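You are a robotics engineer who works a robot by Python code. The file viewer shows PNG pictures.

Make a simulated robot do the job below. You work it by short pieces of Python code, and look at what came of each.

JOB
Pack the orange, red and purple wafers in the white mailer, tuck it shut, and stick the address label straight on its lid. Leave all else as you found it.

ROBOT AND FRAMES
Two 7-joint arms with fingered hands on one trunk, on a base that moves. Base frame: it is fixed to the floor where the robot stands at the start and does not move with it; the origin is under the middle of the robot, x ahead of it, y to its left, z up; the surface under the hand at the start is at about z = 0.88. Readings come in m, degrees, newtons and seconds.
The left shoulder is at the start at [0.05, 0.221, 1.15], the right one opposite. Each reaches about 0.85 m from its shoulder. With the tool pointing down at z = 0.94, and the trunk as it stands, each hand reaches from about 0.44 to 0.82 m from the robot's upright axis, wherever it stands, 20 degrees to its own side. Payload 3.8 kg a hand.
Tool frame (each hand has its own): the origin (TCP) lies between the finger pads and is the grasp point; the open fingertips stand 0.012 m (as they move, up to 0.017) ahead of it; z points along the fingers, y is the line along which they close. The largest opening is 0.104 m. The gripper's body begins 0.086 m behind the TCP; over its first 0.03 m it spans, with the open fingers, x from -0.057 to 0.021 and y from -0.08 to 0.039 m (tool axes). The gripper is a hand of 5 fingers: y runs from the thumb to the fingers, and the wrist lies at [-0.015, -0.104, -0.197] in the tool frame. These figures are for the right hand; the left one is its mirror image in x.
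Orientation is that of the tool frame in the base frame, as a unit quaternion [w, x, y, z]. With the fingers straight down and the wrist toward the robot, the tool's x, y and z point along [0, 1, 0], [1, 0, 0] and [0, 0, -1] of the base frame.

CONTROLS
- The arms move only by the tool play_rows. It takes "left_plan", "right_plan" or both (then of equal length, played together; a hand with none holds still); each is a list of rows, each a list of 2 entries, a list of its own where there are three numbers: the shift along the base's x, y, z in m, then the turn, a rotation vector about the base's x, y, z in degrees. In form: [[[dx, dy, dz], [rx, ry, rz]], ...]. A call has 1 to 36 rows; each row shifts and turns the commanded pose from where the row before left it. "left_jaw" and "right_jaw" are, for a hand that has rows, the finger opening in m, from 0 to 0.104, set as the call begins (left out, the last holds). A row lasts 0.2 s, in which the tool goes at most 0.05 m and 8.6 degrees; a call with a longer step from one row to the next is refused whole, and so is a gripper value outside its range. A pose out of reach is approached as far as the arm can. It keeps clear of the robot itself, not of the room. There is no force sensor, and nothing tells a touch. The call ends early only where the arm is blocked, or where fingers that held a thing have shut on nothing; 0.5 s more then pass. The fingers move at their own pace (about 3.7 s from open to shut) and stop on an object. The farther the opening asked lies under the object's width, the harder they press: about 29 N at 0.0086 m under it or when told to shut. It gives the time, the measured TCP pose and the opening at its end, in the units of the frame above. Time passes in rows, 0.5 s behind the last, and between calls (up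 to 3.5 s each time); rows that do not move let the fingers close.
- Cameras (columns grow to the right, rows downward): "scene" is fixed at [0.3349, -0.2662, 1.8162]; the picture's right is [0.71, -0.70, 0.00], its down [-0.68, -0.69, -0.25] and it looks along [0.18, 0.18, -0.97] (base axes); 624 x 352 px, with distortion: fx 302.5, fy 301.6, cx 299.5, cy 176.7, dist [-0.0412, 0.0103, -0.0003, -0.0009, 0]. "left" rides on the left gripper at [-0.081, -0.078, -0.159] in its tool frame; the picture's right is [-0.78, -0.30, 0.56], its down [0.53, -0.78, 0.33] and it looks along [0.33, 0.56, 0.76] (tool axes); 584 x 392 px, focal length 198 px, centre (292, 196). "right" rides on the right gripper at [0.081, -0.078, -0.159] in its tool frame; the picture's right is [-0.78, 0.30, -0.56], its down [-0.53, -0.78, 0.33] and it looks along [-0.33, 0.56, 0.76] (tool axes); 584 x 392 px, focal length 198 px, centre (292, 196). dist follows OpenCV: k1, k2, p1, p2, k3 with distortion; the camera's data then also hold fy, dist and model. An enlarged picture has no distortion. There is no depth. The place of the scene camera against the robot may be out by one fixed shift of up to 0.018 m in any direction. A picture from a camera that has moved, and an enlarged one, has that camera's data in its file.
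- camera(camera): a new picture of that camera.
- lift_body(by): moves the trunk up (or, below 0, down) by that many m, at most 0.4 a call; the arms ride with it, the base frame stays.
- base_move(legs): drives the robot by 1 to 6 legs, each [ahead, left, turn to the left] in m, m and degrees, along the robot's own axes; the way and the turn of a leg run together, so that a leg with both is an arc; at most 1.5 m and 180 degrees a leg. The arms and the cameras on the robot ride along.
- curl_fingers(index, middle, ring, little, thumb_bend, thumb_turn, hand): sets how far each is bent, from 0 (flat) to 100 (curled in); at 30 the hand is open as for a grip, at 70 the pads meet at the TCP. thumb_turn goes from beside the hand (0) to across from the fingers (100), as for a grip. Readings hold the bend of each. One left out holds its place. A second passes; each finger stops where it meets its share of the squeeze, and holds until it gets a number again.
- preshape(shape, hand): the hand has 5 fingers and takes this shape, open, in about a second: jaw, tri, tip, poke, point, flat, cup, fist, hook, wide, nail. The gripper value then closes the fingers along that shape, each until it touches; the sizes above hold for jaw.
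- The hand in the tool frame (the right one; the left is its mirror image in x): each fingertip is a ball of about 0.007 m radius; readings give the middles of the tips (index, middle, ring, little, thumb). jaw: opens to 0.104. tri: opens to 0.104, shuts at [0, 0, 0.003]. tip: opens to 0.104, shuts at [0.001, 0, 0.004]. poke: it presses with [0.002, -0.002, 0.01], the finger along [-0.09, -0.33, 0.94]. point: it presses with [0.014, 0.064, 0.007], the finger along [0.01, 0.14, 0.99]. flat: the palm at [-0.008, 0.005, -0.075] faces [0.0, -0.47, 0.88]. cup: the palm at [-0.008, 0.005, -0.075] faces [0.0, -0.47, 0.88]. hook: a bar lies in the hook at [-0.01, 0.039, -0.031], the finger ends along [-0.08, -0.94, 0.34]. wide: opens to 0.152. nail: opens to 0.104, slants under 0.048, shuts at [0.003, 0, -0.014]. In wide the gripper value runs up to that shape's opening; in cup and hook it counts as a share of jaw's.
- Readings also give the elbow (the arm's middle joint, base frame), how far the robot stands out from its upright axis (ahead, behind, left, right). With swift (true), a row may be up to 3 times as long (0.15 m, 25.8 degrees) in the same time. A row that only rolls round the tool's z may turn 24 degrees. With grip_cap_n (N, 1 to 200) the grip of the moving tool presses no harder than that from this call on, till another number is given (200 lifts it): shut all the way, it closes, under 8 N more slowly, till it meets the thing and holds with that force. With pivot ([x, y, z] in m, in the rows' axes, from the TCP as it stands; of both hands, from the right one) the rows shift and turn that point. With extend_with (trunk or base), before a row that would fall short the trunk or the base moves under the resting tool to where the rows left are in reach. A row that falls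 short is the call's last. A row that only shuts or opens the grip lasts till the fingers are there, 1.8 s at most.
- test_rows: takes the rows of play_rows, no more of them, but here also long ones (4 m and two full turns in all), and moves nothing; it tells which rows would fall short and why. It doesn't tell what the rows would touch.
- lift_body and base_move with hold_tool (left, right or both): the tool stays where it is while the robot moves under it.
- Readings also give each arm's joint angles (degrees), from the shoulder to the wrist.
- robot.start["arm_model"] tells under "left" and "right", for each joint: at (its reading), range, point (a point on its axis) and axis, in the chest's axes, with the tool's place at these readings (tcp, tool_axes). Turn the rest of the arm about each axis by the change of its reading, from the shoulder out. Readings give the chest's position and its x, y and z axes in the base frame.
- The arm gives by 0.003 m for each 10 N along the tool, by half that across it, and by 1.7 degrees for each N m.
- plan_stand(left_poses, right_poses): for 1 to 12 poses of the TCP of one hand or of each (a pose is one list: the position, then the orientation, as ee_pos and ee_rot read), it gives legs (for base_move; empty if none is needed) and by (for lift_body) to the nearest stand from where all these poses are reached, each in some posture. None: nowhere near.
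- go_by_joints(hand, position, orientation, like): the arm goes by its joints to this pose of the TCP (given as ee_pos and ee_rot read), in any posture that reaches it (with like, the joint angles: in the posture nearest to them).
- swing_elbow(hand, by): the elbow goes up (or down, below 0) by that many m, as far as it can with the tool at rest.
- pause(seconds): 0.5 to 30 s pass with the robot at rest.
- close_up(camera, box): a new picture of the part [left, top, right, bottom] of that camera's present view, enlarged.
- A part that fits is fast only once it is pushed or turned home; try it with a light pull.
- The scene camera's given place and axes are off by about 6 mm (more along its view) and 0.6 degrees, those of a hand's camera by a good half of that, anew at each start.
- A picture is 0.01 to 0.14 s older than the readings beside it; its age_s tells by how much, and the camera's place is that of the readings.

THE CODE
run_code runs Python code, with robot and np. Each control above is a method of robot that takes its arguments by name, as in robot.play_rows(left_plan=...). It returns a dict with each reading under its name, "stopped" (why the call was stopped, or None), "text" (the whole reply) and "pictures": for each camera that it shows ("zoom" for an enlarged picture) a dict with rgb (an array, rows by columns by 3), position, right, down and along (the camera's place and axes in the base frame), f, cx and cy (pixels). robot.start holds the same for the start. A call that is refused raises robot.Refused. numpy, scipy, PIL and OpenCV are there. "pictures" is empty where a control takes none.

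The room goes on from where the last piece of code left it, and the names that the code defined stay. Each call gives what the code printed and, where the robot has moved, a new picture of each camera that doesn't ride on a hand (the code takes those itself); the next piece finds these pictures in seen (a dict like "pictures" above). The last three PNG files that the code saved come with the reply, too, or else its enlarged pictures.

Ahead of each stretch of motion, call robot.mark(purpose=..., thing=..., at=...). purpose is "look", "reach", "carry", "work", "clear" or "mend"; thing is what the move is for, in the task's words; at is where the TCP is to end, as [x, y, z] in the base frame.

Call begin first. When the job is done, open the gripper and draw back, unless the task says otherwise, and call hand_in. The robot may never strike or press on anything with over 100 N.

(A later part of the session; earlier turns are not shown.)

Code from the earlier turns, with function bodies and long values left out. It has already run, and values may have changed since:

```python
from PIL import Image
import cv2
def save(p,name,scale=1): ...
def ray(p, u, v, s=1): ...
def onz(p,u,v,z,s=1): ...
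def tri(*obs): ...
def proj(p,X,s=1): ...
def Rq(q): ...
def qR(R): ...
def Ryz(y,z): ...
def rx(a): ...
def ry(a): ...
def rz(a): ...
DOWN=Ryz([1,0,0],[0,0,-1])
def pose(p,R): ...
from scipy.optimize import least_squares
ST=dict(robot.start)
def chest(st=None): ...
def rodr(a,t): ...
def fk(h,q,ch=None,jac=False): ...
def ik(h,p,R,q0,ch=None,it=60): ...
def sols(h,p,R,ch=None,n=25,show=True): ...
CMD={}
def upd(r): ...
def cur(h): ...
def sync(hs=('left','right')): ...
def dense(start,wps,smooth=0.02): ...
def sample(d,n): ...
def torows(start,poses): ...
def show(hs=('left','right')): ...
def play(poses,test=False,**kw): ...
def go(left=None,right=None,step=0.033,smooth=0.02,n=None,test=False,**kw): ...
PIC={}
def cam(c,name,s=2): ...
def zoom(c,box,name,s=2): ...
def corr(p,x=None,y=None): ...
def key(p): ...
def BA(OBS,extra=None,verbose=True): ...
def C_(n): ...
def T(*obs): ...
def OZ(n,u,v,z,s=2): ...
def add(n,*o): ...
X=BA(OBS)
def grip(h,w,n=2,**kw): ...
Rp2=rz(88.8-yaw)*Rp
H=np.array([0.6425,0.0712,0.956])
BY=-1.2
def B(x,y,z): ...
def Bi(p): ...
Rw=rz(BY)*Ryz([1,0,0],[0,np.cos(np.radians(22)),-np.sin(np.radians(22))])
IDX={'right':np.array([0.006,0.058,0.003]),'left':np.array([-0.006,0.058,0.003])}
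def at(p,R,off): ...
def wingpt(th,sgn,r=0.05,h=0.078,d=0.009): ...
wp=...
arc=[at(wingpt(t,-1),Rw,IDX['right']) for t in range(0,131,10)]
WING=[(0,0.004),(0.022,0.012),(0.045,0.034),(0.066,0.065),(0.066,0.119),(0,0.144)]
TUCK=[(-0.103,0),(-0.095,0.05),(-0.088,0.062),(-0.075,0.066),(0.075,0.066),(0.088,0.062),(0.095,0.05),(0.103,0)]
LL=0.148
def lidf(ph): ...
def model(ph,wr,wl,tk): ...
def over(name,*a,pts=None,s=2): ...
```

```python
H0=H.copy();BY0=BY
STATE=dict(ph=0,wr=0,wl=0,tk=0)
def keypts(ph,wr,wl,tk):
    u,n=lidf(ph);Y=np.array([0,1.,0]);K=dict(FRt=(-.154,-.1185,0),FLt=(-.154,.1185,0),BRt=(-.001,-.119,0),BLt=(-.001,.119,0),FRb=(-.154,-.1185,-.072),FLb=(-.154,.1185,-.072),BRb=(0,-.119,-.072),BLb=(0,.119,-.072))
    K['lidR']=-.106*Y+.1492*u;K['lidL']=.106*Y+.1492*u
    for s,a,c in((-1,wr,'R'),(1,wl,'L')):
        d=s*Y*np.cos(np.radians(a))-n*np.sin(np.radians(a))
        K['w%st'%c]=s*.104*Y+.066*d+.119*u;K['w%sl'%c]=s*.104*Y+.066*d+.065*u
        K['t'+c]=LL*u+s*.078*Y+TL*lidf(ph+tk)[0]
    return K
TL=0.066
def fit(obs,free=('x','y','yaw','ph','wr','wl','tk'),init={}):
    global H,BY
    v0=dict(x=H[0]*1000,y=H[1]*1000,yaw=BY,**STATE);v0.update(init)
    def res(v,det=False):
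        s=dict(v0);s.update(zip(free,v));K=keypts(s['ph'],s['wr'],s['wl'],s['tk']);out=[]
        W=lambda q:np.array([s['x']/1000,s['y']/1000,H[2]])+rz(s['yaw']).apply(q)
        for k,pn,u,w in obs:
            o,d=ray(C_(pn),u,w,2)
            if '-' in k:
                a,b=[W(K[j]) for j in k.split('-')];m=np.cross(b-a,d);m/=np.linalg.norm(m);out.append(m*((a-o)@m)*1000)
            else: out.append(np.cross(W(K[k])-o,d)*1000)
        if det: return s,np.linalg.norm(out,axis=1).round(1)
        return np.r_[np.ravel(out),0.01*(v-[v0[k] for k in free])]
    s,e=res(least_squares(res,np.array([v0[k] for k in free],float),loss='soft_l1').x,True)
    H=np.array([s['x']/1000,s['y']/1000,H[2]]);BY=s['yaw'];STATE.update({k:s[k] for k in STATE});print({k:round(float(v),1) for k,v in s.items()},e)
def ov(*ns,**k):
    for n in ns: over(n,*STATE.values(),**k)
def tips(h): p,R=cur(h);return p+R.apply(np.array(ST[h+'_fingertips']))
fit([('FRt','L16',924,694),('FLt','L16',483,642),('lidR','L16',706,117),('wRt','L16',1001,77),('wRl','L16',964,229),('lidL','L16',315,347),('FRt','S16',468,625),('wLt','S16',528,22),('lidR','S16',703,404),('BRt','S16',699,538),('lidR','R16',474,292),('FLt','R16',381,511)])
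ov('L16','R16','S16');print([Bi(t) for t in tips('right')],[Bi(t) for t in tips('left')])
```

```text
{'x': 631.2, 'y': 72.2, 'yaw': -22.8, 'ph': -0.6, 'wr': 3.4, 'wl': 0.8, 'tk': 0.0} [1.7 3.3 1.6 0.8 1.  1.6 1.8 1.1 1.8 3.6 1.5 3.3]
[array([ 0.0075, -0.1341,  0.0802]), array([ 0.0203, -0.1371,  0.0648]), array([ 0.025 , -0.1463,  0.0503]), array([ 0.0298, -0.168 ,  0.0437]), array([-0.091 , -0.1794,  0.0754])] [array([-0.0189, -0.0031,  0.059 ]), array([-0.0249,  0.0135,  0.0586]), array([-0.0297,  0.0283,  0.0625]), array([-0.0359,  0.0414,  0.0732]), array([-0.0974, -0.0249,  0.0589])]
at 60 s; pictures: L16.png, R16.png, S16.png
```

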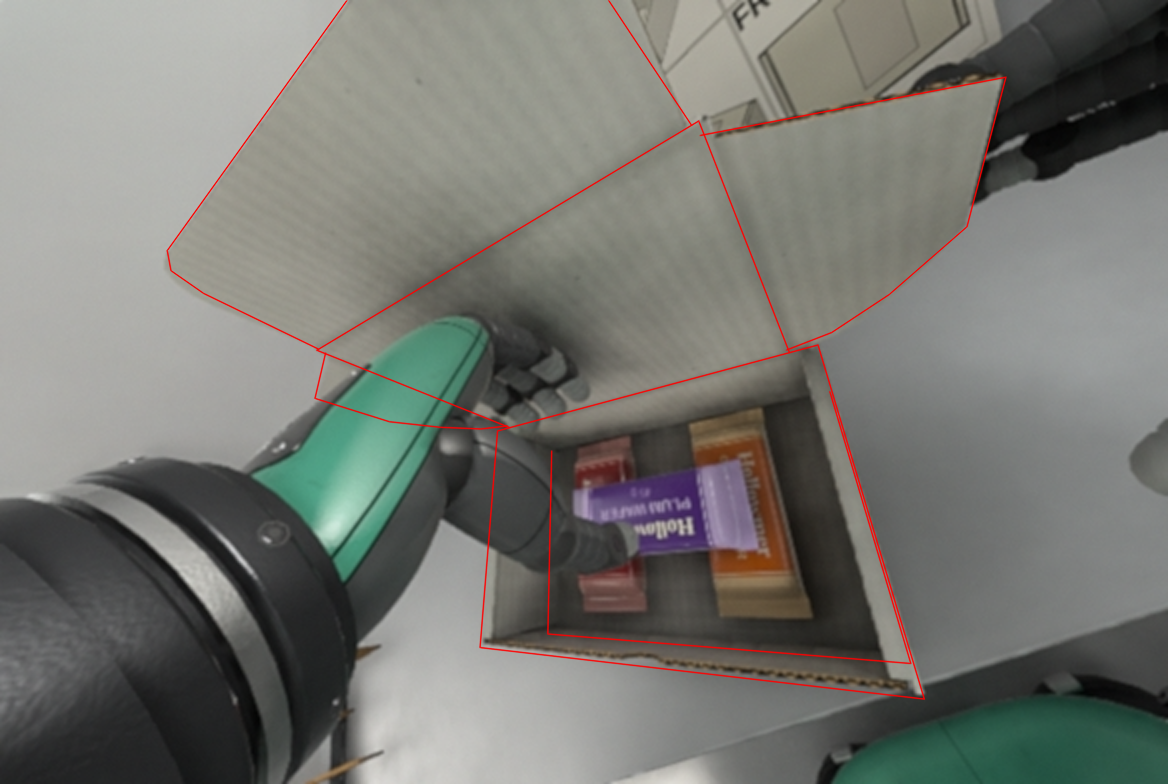

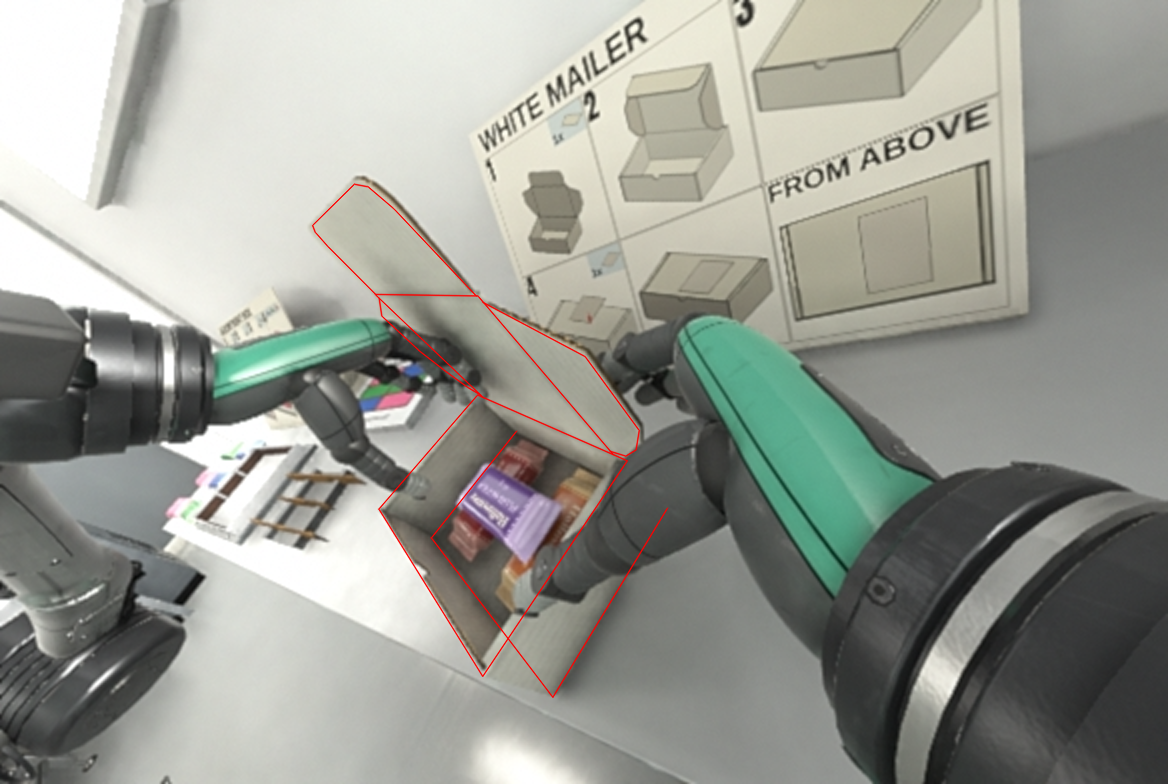

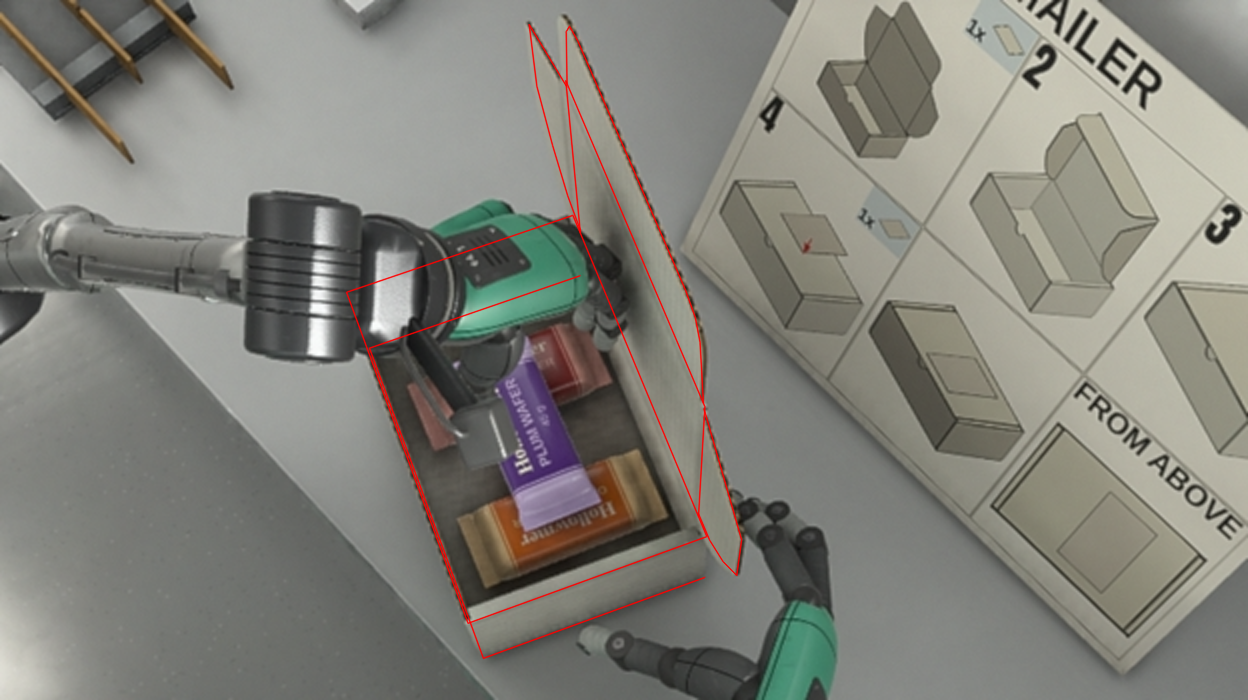

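```python
Rg=rz(BY-3)*DOWN
wl=[(B(-0.085,-0.015,0.10),rz(-8)*DOWN),(B(-0.075,-0.05,0.245),Rg),(B(0.002,-0.055,0.245),Rg),(B(0.002,-0.055,0.178),Rg)]
print(wl[-1][0])
robot.mark(purpose='reach',thing="mailer's front flap",at=[float(v) for v in wl[-1][0]])
r=go(left=wl,smooth=0.01,left_jaw=0.05,step=0.028)
if r:
    cam('left','L17');cam('right','R17');zoom('scene',[200,15,360,175],'S17');ov('L17','R17','S17')
```

```text
[0.6118 0.0208 1.134 ]
t 63.2 stopped None
left [0.6123 0.021  1.134 ] err mm [ 0.5  0.2 -0. ] deg 0.3 w 0.0501 q [99.7, 12.8, -60.7, 79.5, 62.8, -89.5, 34.5] elb [0.3821, 0.3314, 1.172]
at 63 s; pictures: scene, L17.png, R17.png, S17.png
```

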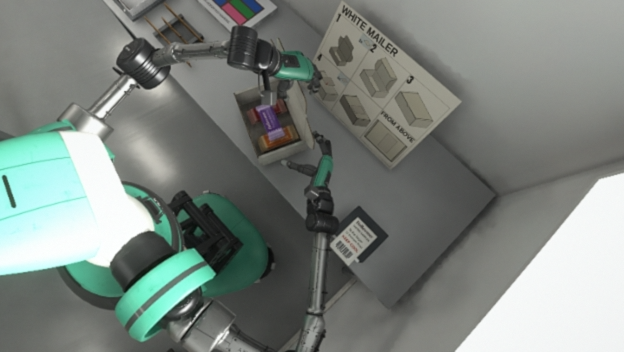

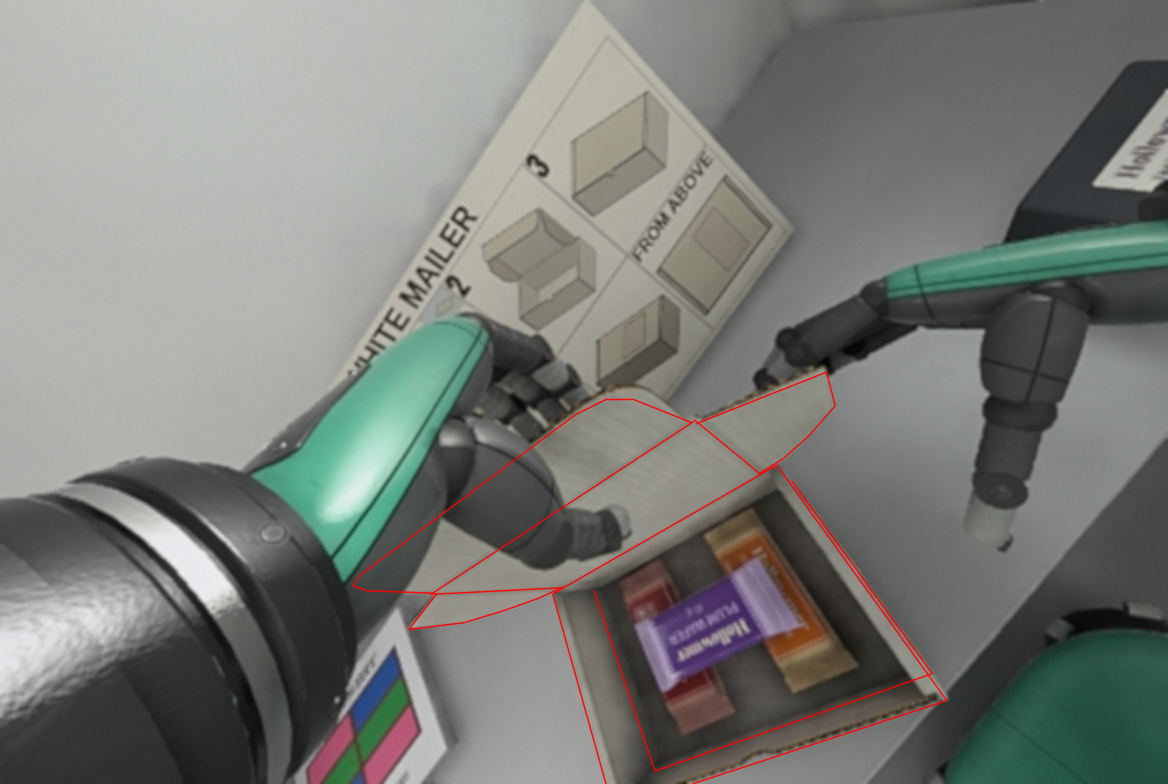

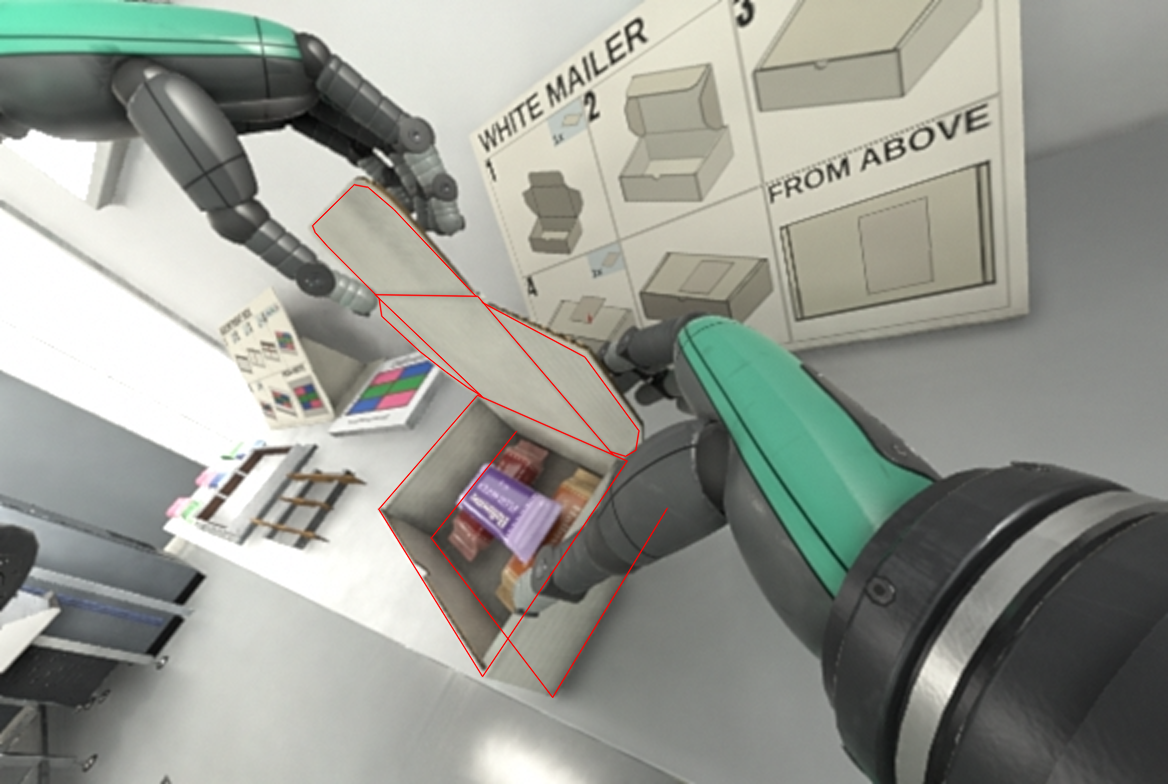

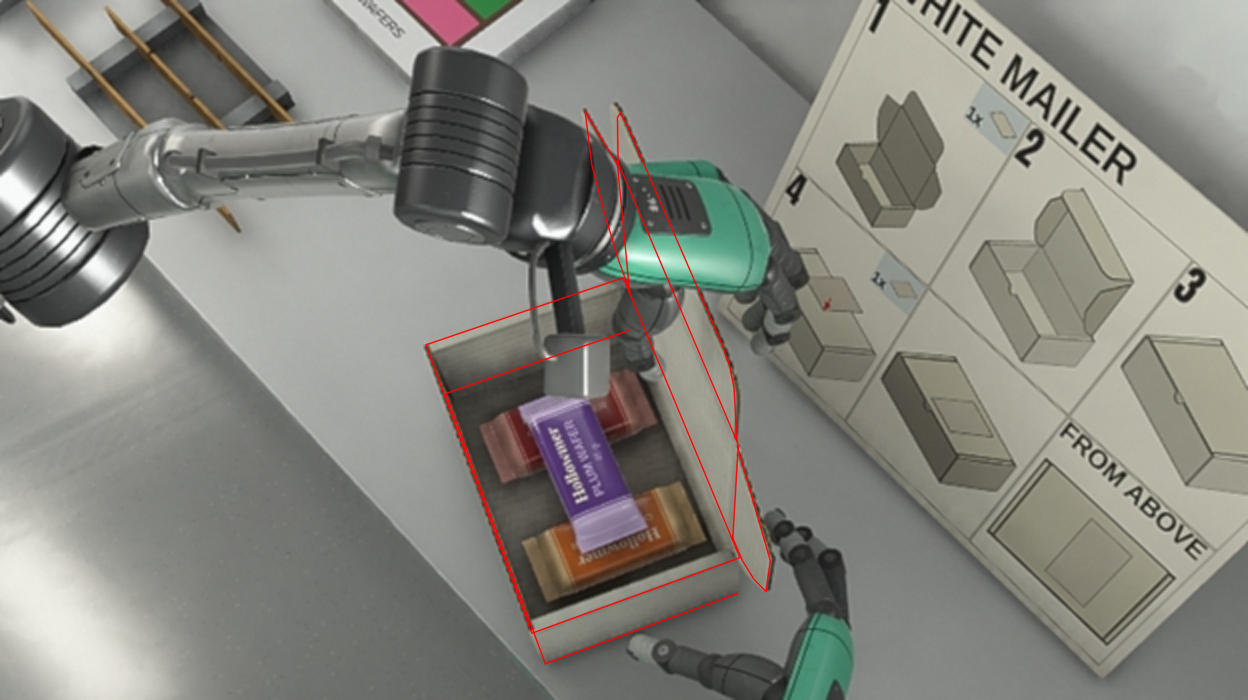

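```python
grip('left',0.0,2,grip_cap_n=28)
cam('left','L18');cam('right','R18');zoom('scene',[200,15,360,175],'S18');ov('L18','R18','S18')
```

```text
t 66.3 None [[-0.0052, 0.0059, 0.0032], [0.011, 0.0042, 0.0037], [0.0271, 0.0007, -0.0001], [0.042, 0.0007, -0.0134], [-0.0009, -0.0073, 0.0033]] [71.0, 71.0, 71.0, 72.0, 70.0, 100.0]
left [0.6102 0.0206 1.134 ] err mm [-1.6 -0.2 -0. ] deg 0.3 w 0.0 q [99.6, 12.8, -60.7, 79.8, 62.9, -89.5, 34.5] elb [0.3821, 0.3314, 1.172]
at 66 s; pictures: scene, L18.png, R18.png, S18.png
```

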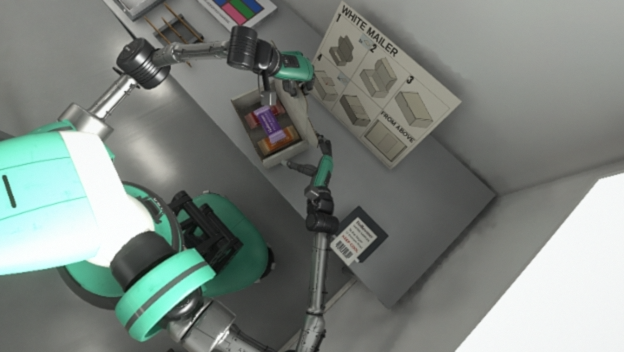

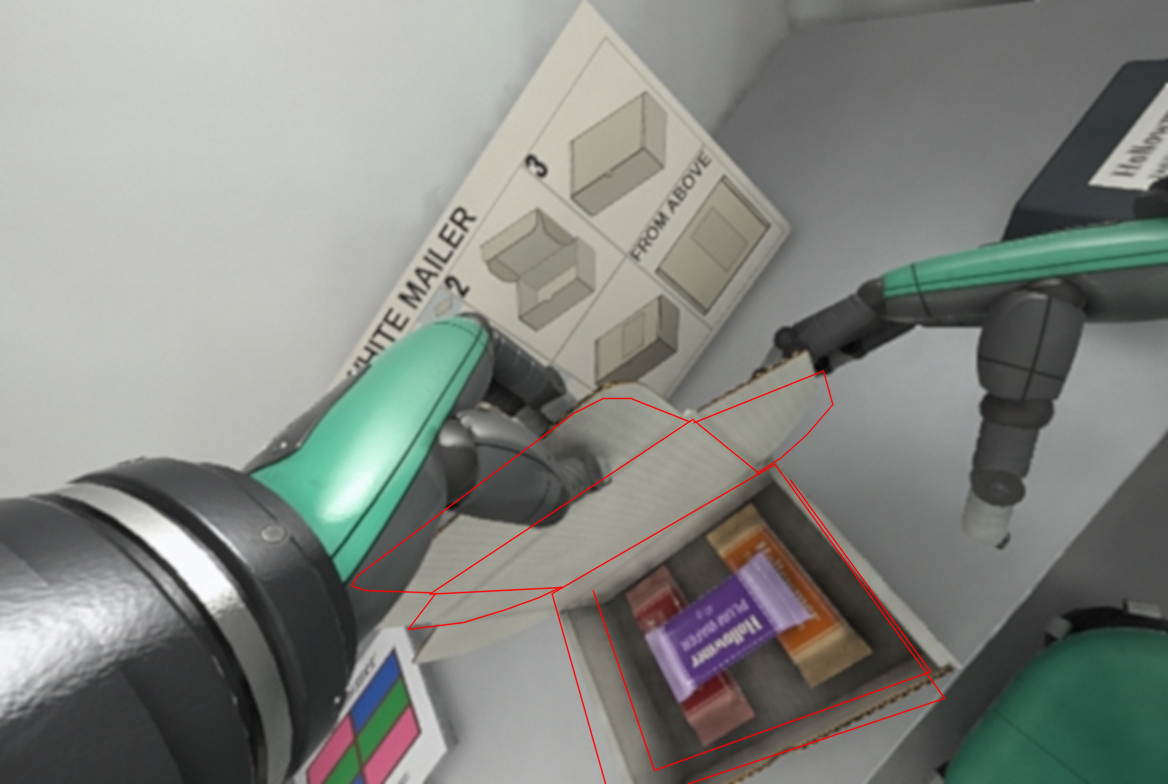

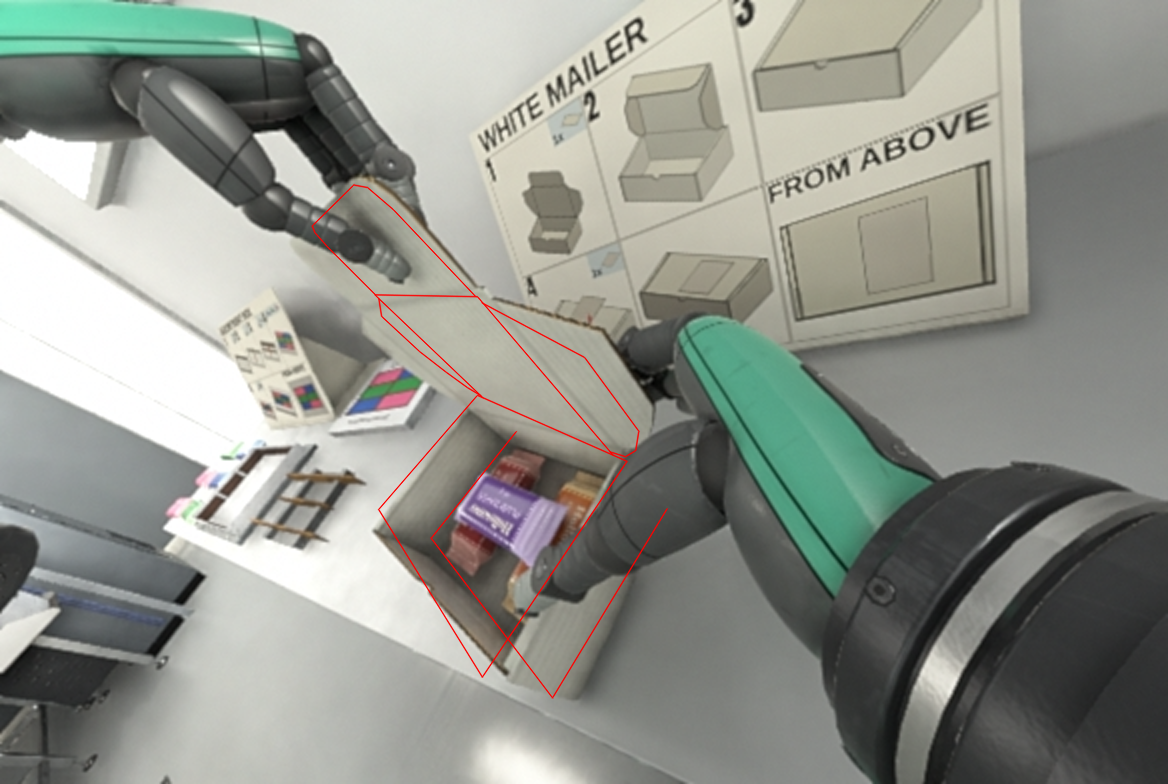

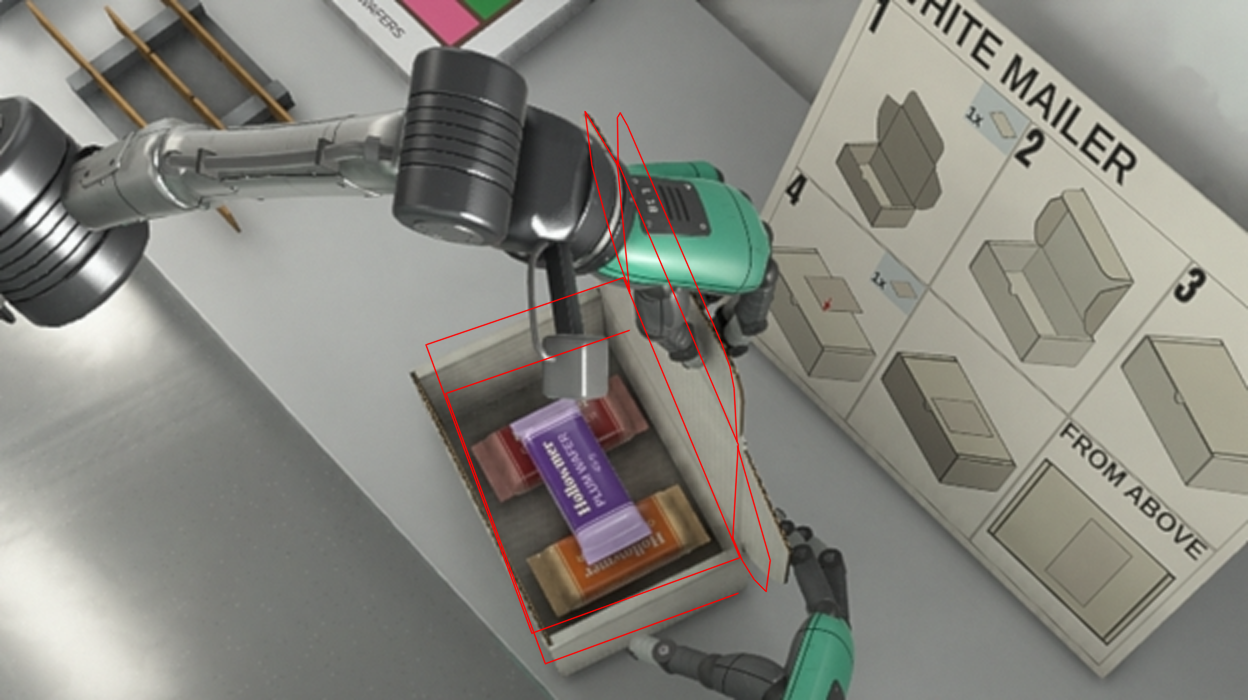

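```python
fit([('FRt','L18',959,668),('lidR','L18',690,411),('wRt','L18',806,352),('FRt','S18',549,645),('FLt','S18',411,373),('lidR','S18',744,440),('lidR','R18',481,288),('FLt','R18',373,531),('wRt','R18',606,331),('wLt','L18',414,661)],free=('x','y','yaw','ph','wr'))
print(ST['right_fingertips'],ST['right_bend'],PIC['R16']['st']['right_fingertips'],PIC['R16']['st']['right_bend'],PIC['R15']['st']['right_fingertips']);show()
print([Bi(t) for t in tips('right')])
zoom('left',[330,130,470,250],'L18a');ov('L18a',pts=tips('right'));ov('R18',pts=np.r_[tips('right'),tips('left')])
```

```text
{'x': 627.0, 'y': 73.2, 'yaw': -16.8, 'ph': 0.4, 'wr': 0.7, 'wl': 0.8, 'tk': 0.0} [0.6 0.4 1.  2.8 1.3 1.6 0.6 2.  1.1 1.7]
[[0.0061, 0.058, 0.0025], [-0.0107, 0.0592, 0.0039], [-0.028, 0.0601, -0.0002], [-0.0423, 0.0565, -0.0181], [0.0002, -0.0599, 0.0016]] [32.0, 30.0, 30.0, 31.0, 30.0, 97.0] [[0.0064, 0.0484, 0.0051], [-0.0107, 0.0592, 0.0039], [-0.028, 0.0601, -0.0002], [-0.0423, 0.0565, -0.0181], [0.0002, -0.0599, 0.0016]] [37.0, 30.0, 30.0, 31.0, 30.0, 97.0] [[0.0058, 0.0588, 0.0034], [-0.0107, 0.0592, 0.0039], [-0.028, 0.0601, -0.0002], [-0.0423, 0.0565, -0.0181], [0.0002, -0.0599, 0.0016]]
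left [0.6102 0.0206 1.134 ] err mm [-1.6 -0.2 -0. ] deg 0.3 w 0.0 q [99.6, 12.8, -60.7, 79.8, 62.9, -89.5, 34.5] elb [0.3821, 0.3314, 1.172]
right [ 0.538  -0.0605  1.0321] err mm [0.2 0.7 2.5] deg 0.2 w 0.1006 q [64.6, 80.3, -64.7, 121.2, 116.6, -16.7, 39.2] elb [0.1612, -0.432, 1.1156]
[array([ 0.0081, -0.1336,  0.081 ]), array([ 0.0107, -0.138 ,  0.0649]), array([ 0.0143, -0.1477,  0.0504]), array([ 0.0169, -0.1698,  0.0438]), array([-0.1045, -0.1685,  0.0755])]
at 66 s; pictures: L18a.png, R18.png
```

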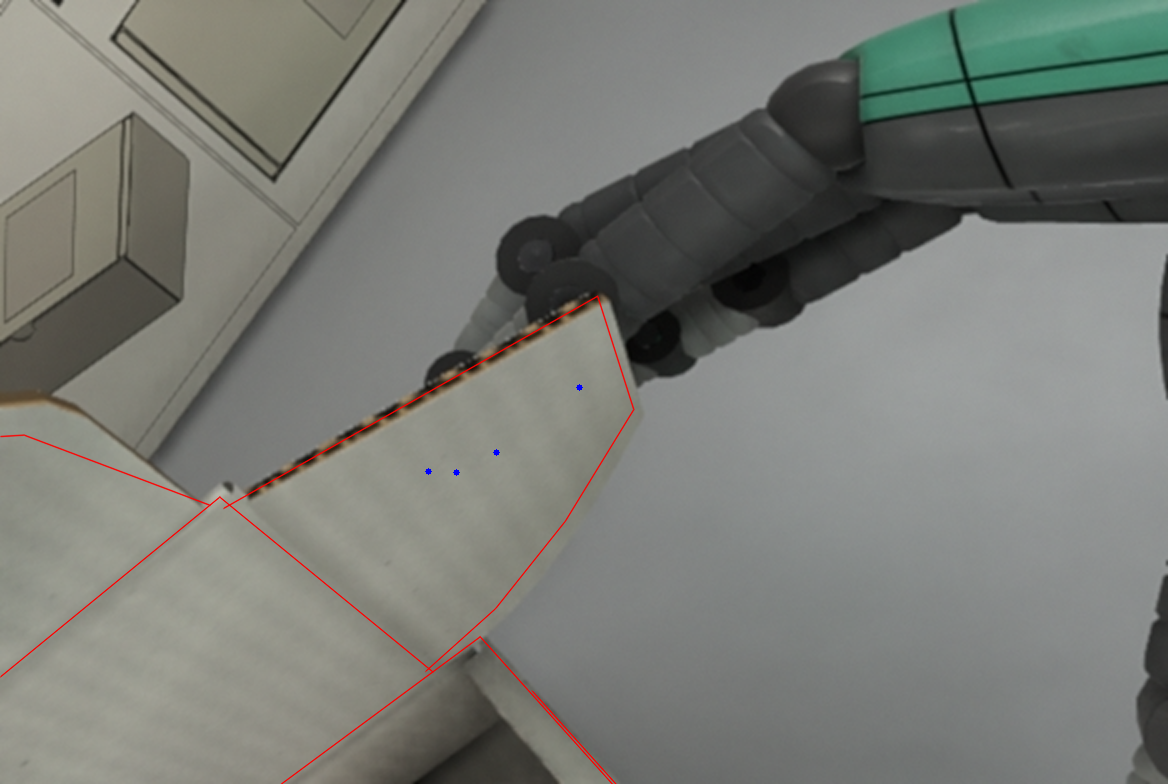

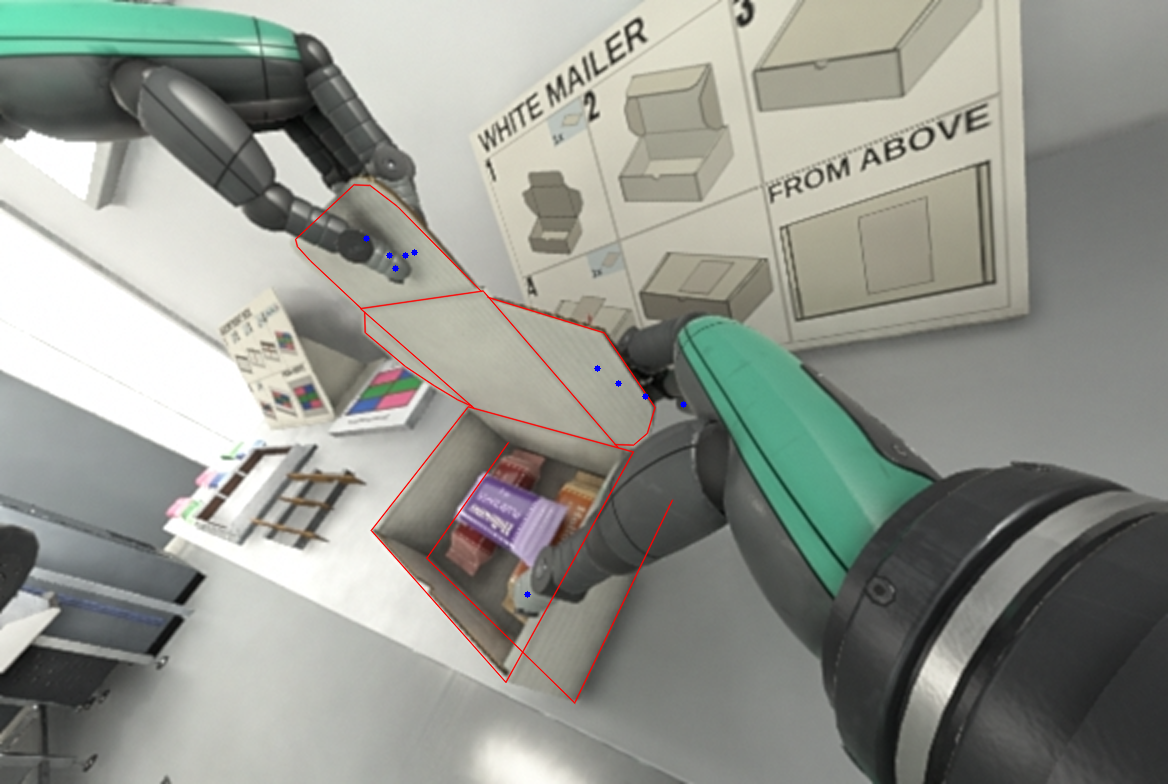

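```python
H1=H.copy();BY1=BY
pl=Bi(CMD['left'][0]);Rl=rz(BY).inv()*CMD['left'][1]
Ls=[];Rs_=[]
n=14
for i in range(1,n+1):
    f=i/n;H=H1+(H0-H1)*f;BY=BY1+(BY0-BY1)*f
    Ls.append((B(*pl),rz(BY)*Rl))
    Rs_.append(at(wingpt(55*max(0,f-0.15)/0.85,-1,r=0.03+0.023*min(1,f*3)),Rw,IDX['right']))
robot.mark(purpose='work',thing="mailer's right wing",at=[float(v) for v in Rs_[-1][0]])
r=play(dict(left=Ls,right=Rs_));print(ST['right_bend'],ST['left_fingertips'])
STATE['wr']=55
cam('left','L19');cam('right','R19');zoom('scene',[200,15,360,175],'S19');ov('L19','R19','S19')
```

```text
t 69.5 stopped None
left [0.641  0.0172 1.1344] err mm [-1.   0.6  0.4] deg 0.8 w 0.0 q [102.5, 6.9, -63.4, 70.1, 56.6, -92.1, 44.9] elb [0.3838, 0.2989, 1.186]
right [ 0.5445 -0.075   1.03  ] err mm [ 1.3 -1.4  0.4] deg 0.3 w 0.1002 q [62.1, 80.8, -61.9, 119.2, 122.8, -18.0, 32.8] elb [0.1601, -0.4375, 1.1162]
[37.0, 30.0, 30.0, 31.0, 30.0, 97.0] [[-0.008, 0.0037, 0.0032], [0.0099, 0.0033, 0.0035], [0.0273, 0.0025, -0.0004], [0.0425, 0.002, -0.0121], [-0.0008, -0.0078, 0.003]]
at 70 s; pictures: scene, L19.png, R19.png, S19.png
```

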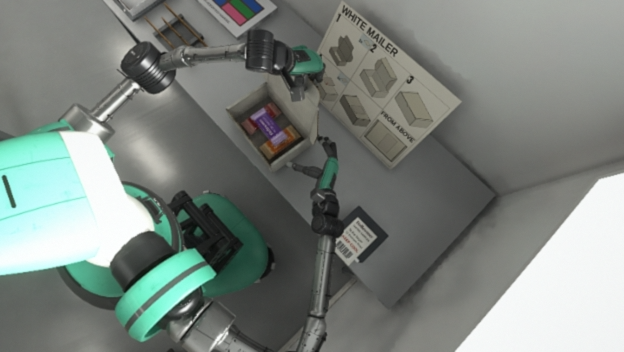

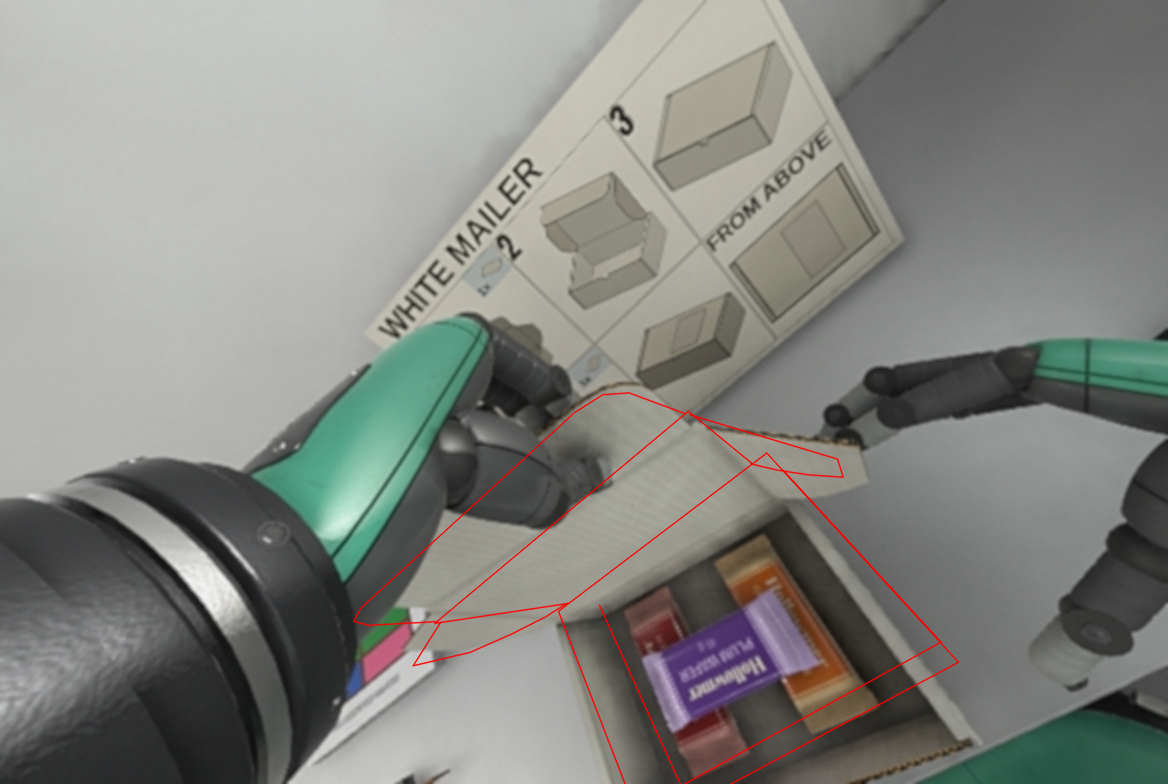

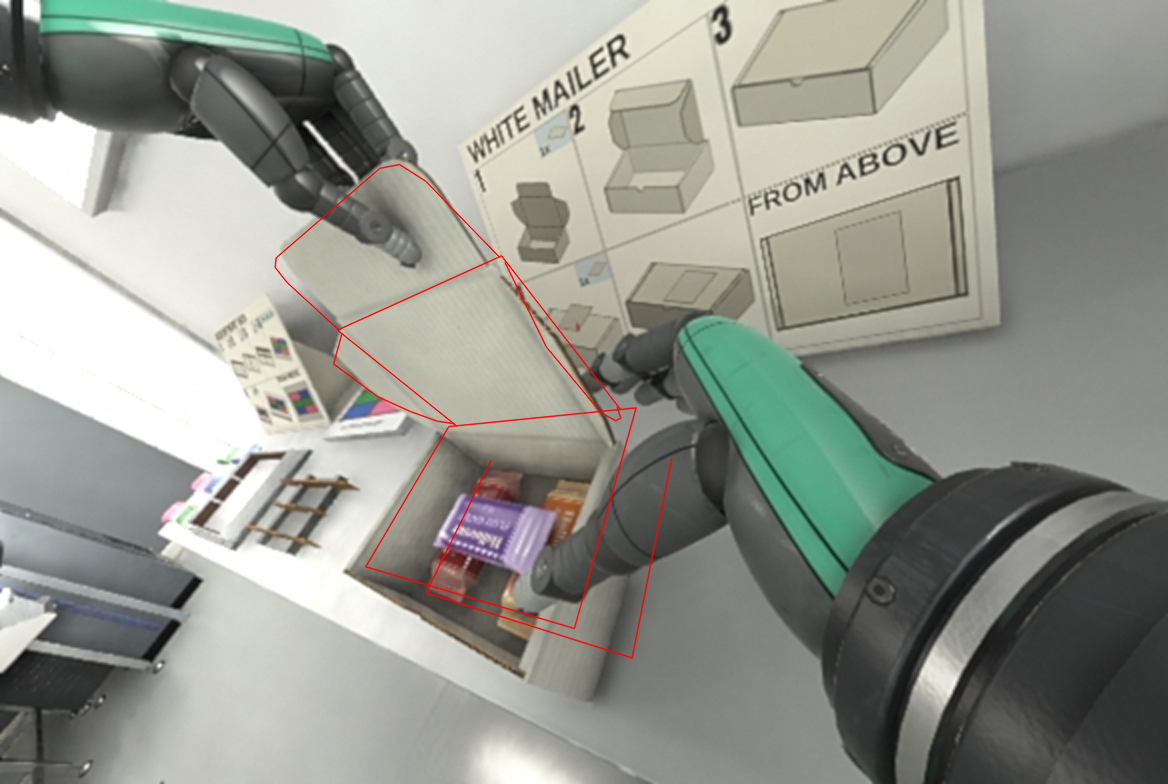

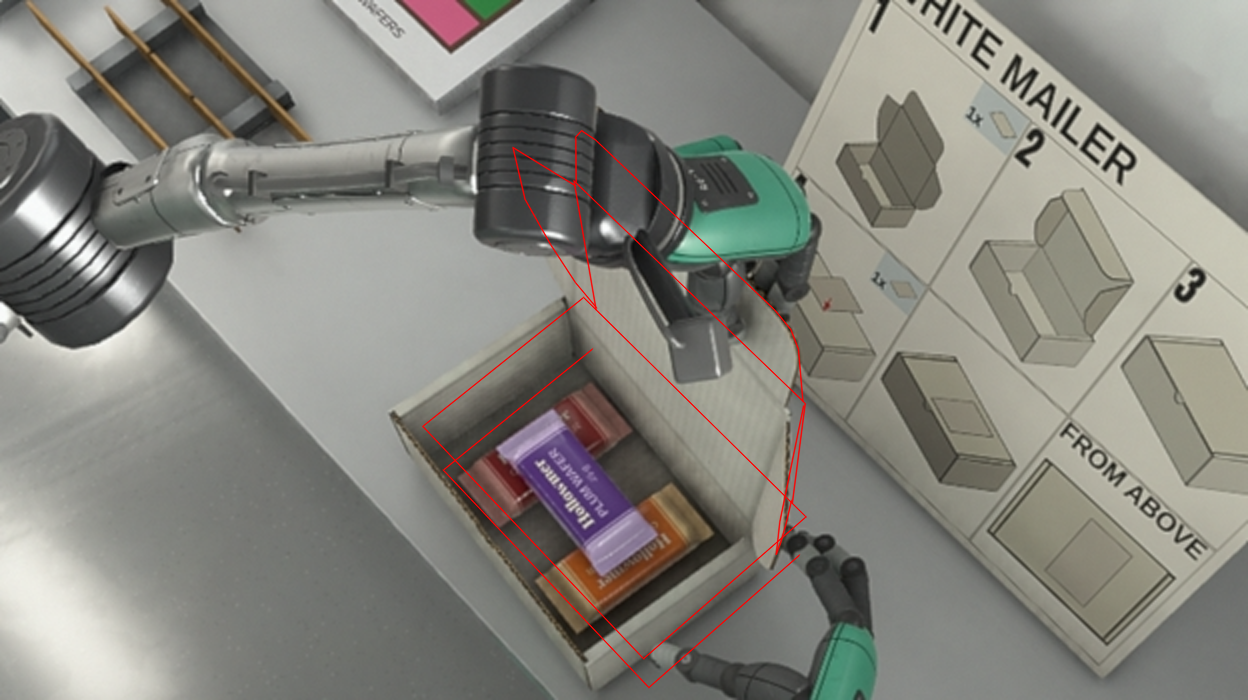

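```python
fit([('FRt','L19',981,746),('lidR','L19',688,419),('wRt','L19',861,445),('wRl','L19',866,482),('FRt','S19',589,666),('FLt','S19',389,413),('BLt','S19',565,296),('lidR','S19',788,411),('lidR','R19',493,268),('FLt','R19',345,572),('FRb','R19',590,701),('FRb','S19',593,690),('BLt','L19',556,627)],free=('x','y','yaw','ph','wr'))
print([Bi(t) for t in tips('right')],Bi(cur('left')[0]))
ov('L19','R19','S19')
```

```text
{'x': 621.6, 'y': 78.1, 'yaw': -6.6, 'ph': -8.4, 'wr': 34.9, 'wl': 0.8, 'tk': 0.0} [1.5 4.8 3.9 0.2 1.3 4.4 3.4 2.2 1.4 3.4 1.3 3.6 1.9]
[array([-0.01  , -0.1496,  0.0775]), array([ 0.0001, -0.1559,  0.0629]), array([ 0.002 , -0.166 ,  0.0484]), array([ 0.0005, -0.1882,  0.0418]), array([-0.1187, -0.165 ,  0.0733])] [ 0.0263 -0.0583  0.1784]
at 70 s; pictures: L19.png, R19.png, S19.png
```

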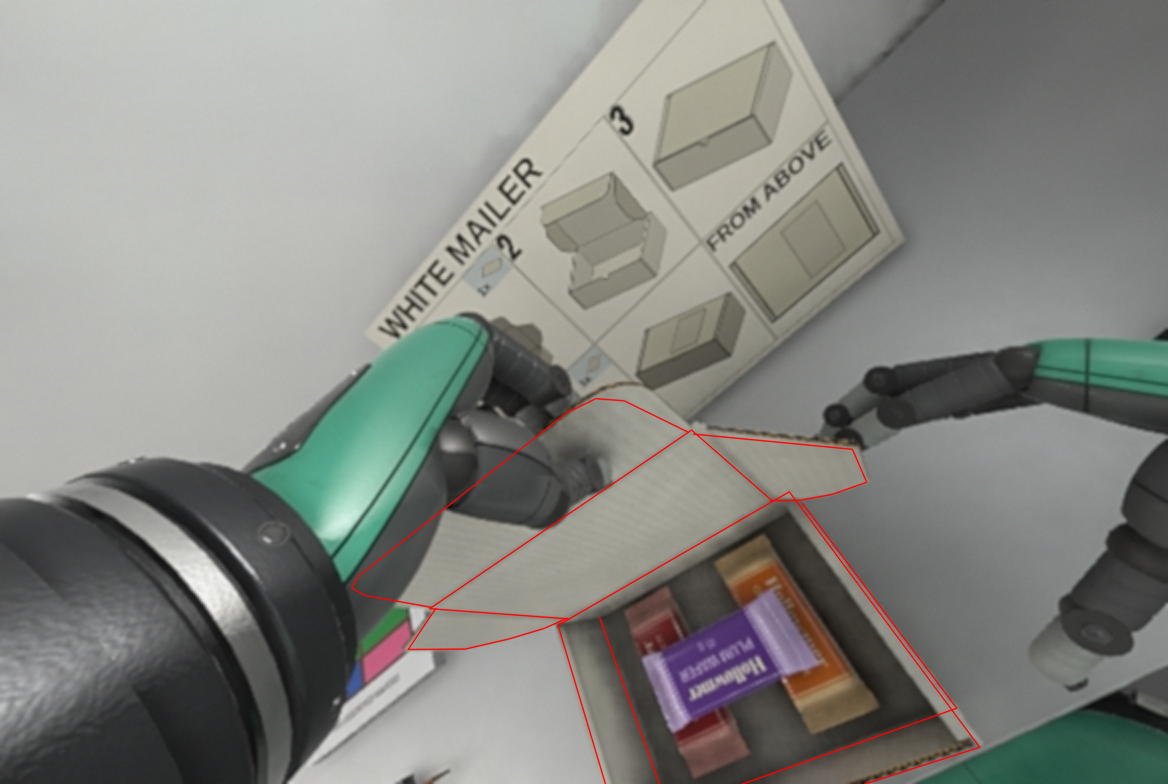

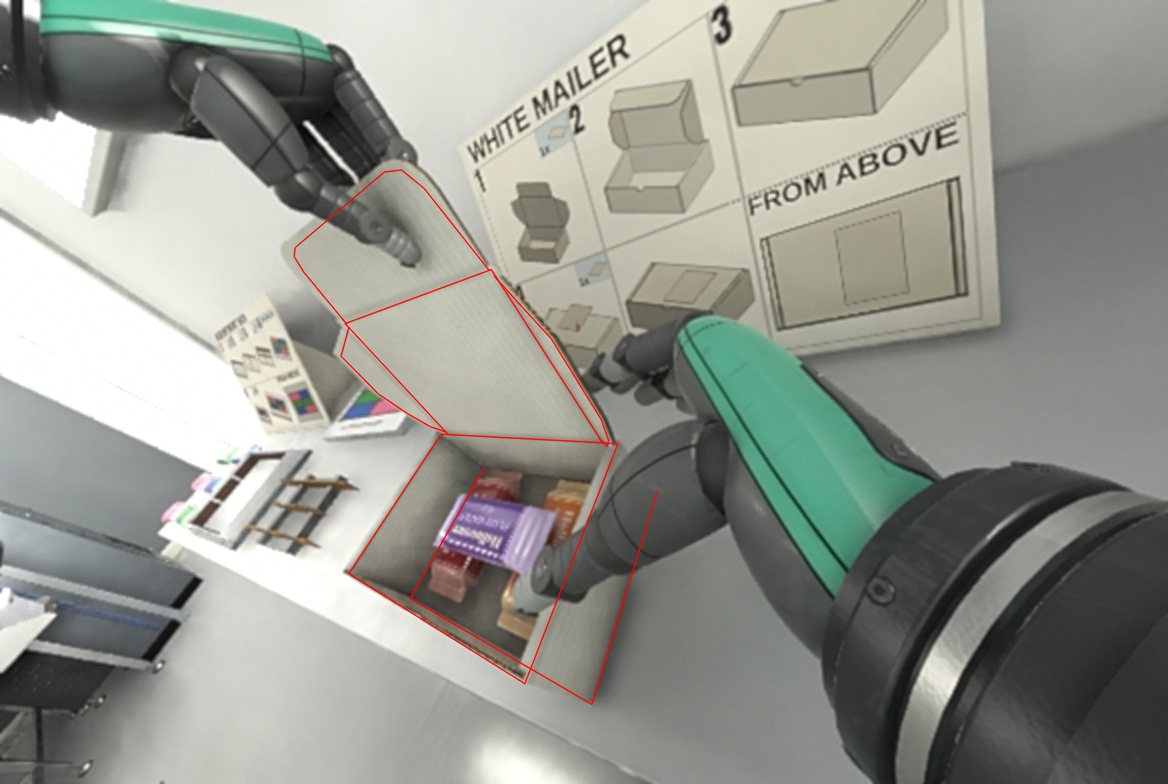

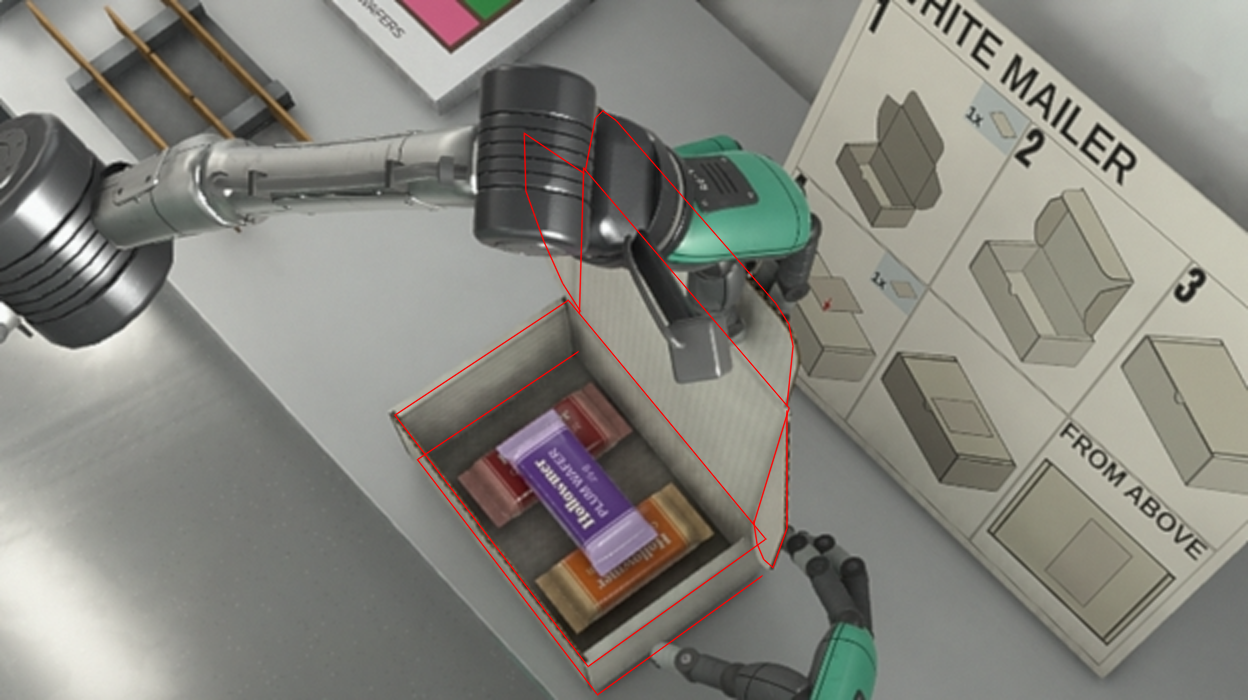

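```python
def wingpt(th,sgn,r=0.05,h=0.078,d=0.009,ph=None):
    ph=STATE['ph'] if ph is None else ph
    t=np.radians(th);u,n=lidf(ph)
    return B(*(n*(-r*np.sin(t)+d*np.cos(t))+np.array([0,sgn*(0.104+r*np.cos(t)+d*np.sin(t)),0])+h*u))
arc=[at(wingpt(t,-1,r=0.046),Rw,IDX['right']) for t in range(35,96,10)]
r=go(right=arc,step=0.01,smooth=0.002);print(ST['right_bend'])
STATE['wr']=95
cam('left','L20');cam('right','R20');zoom('scene',[200,15,360,175],'S20');ov('L20','R20','S20')
```

```text
t 71.6 stopped None
right [ 0.5168 -0.0288  1.0362] err mm [0.4 1.1 0.7] deg 0.0 w 0.1009 q [67.2, 80.2, -67.4, 127.7, 93.1, -14.6, 63.9] elb [0.1642, -0.435, 1.1181]
[38.0, 29.0, 30.0, 31.0, 30.0, 97.0]
at 72 s; pictures: scene, L20.png, R20.png, S20.png
```

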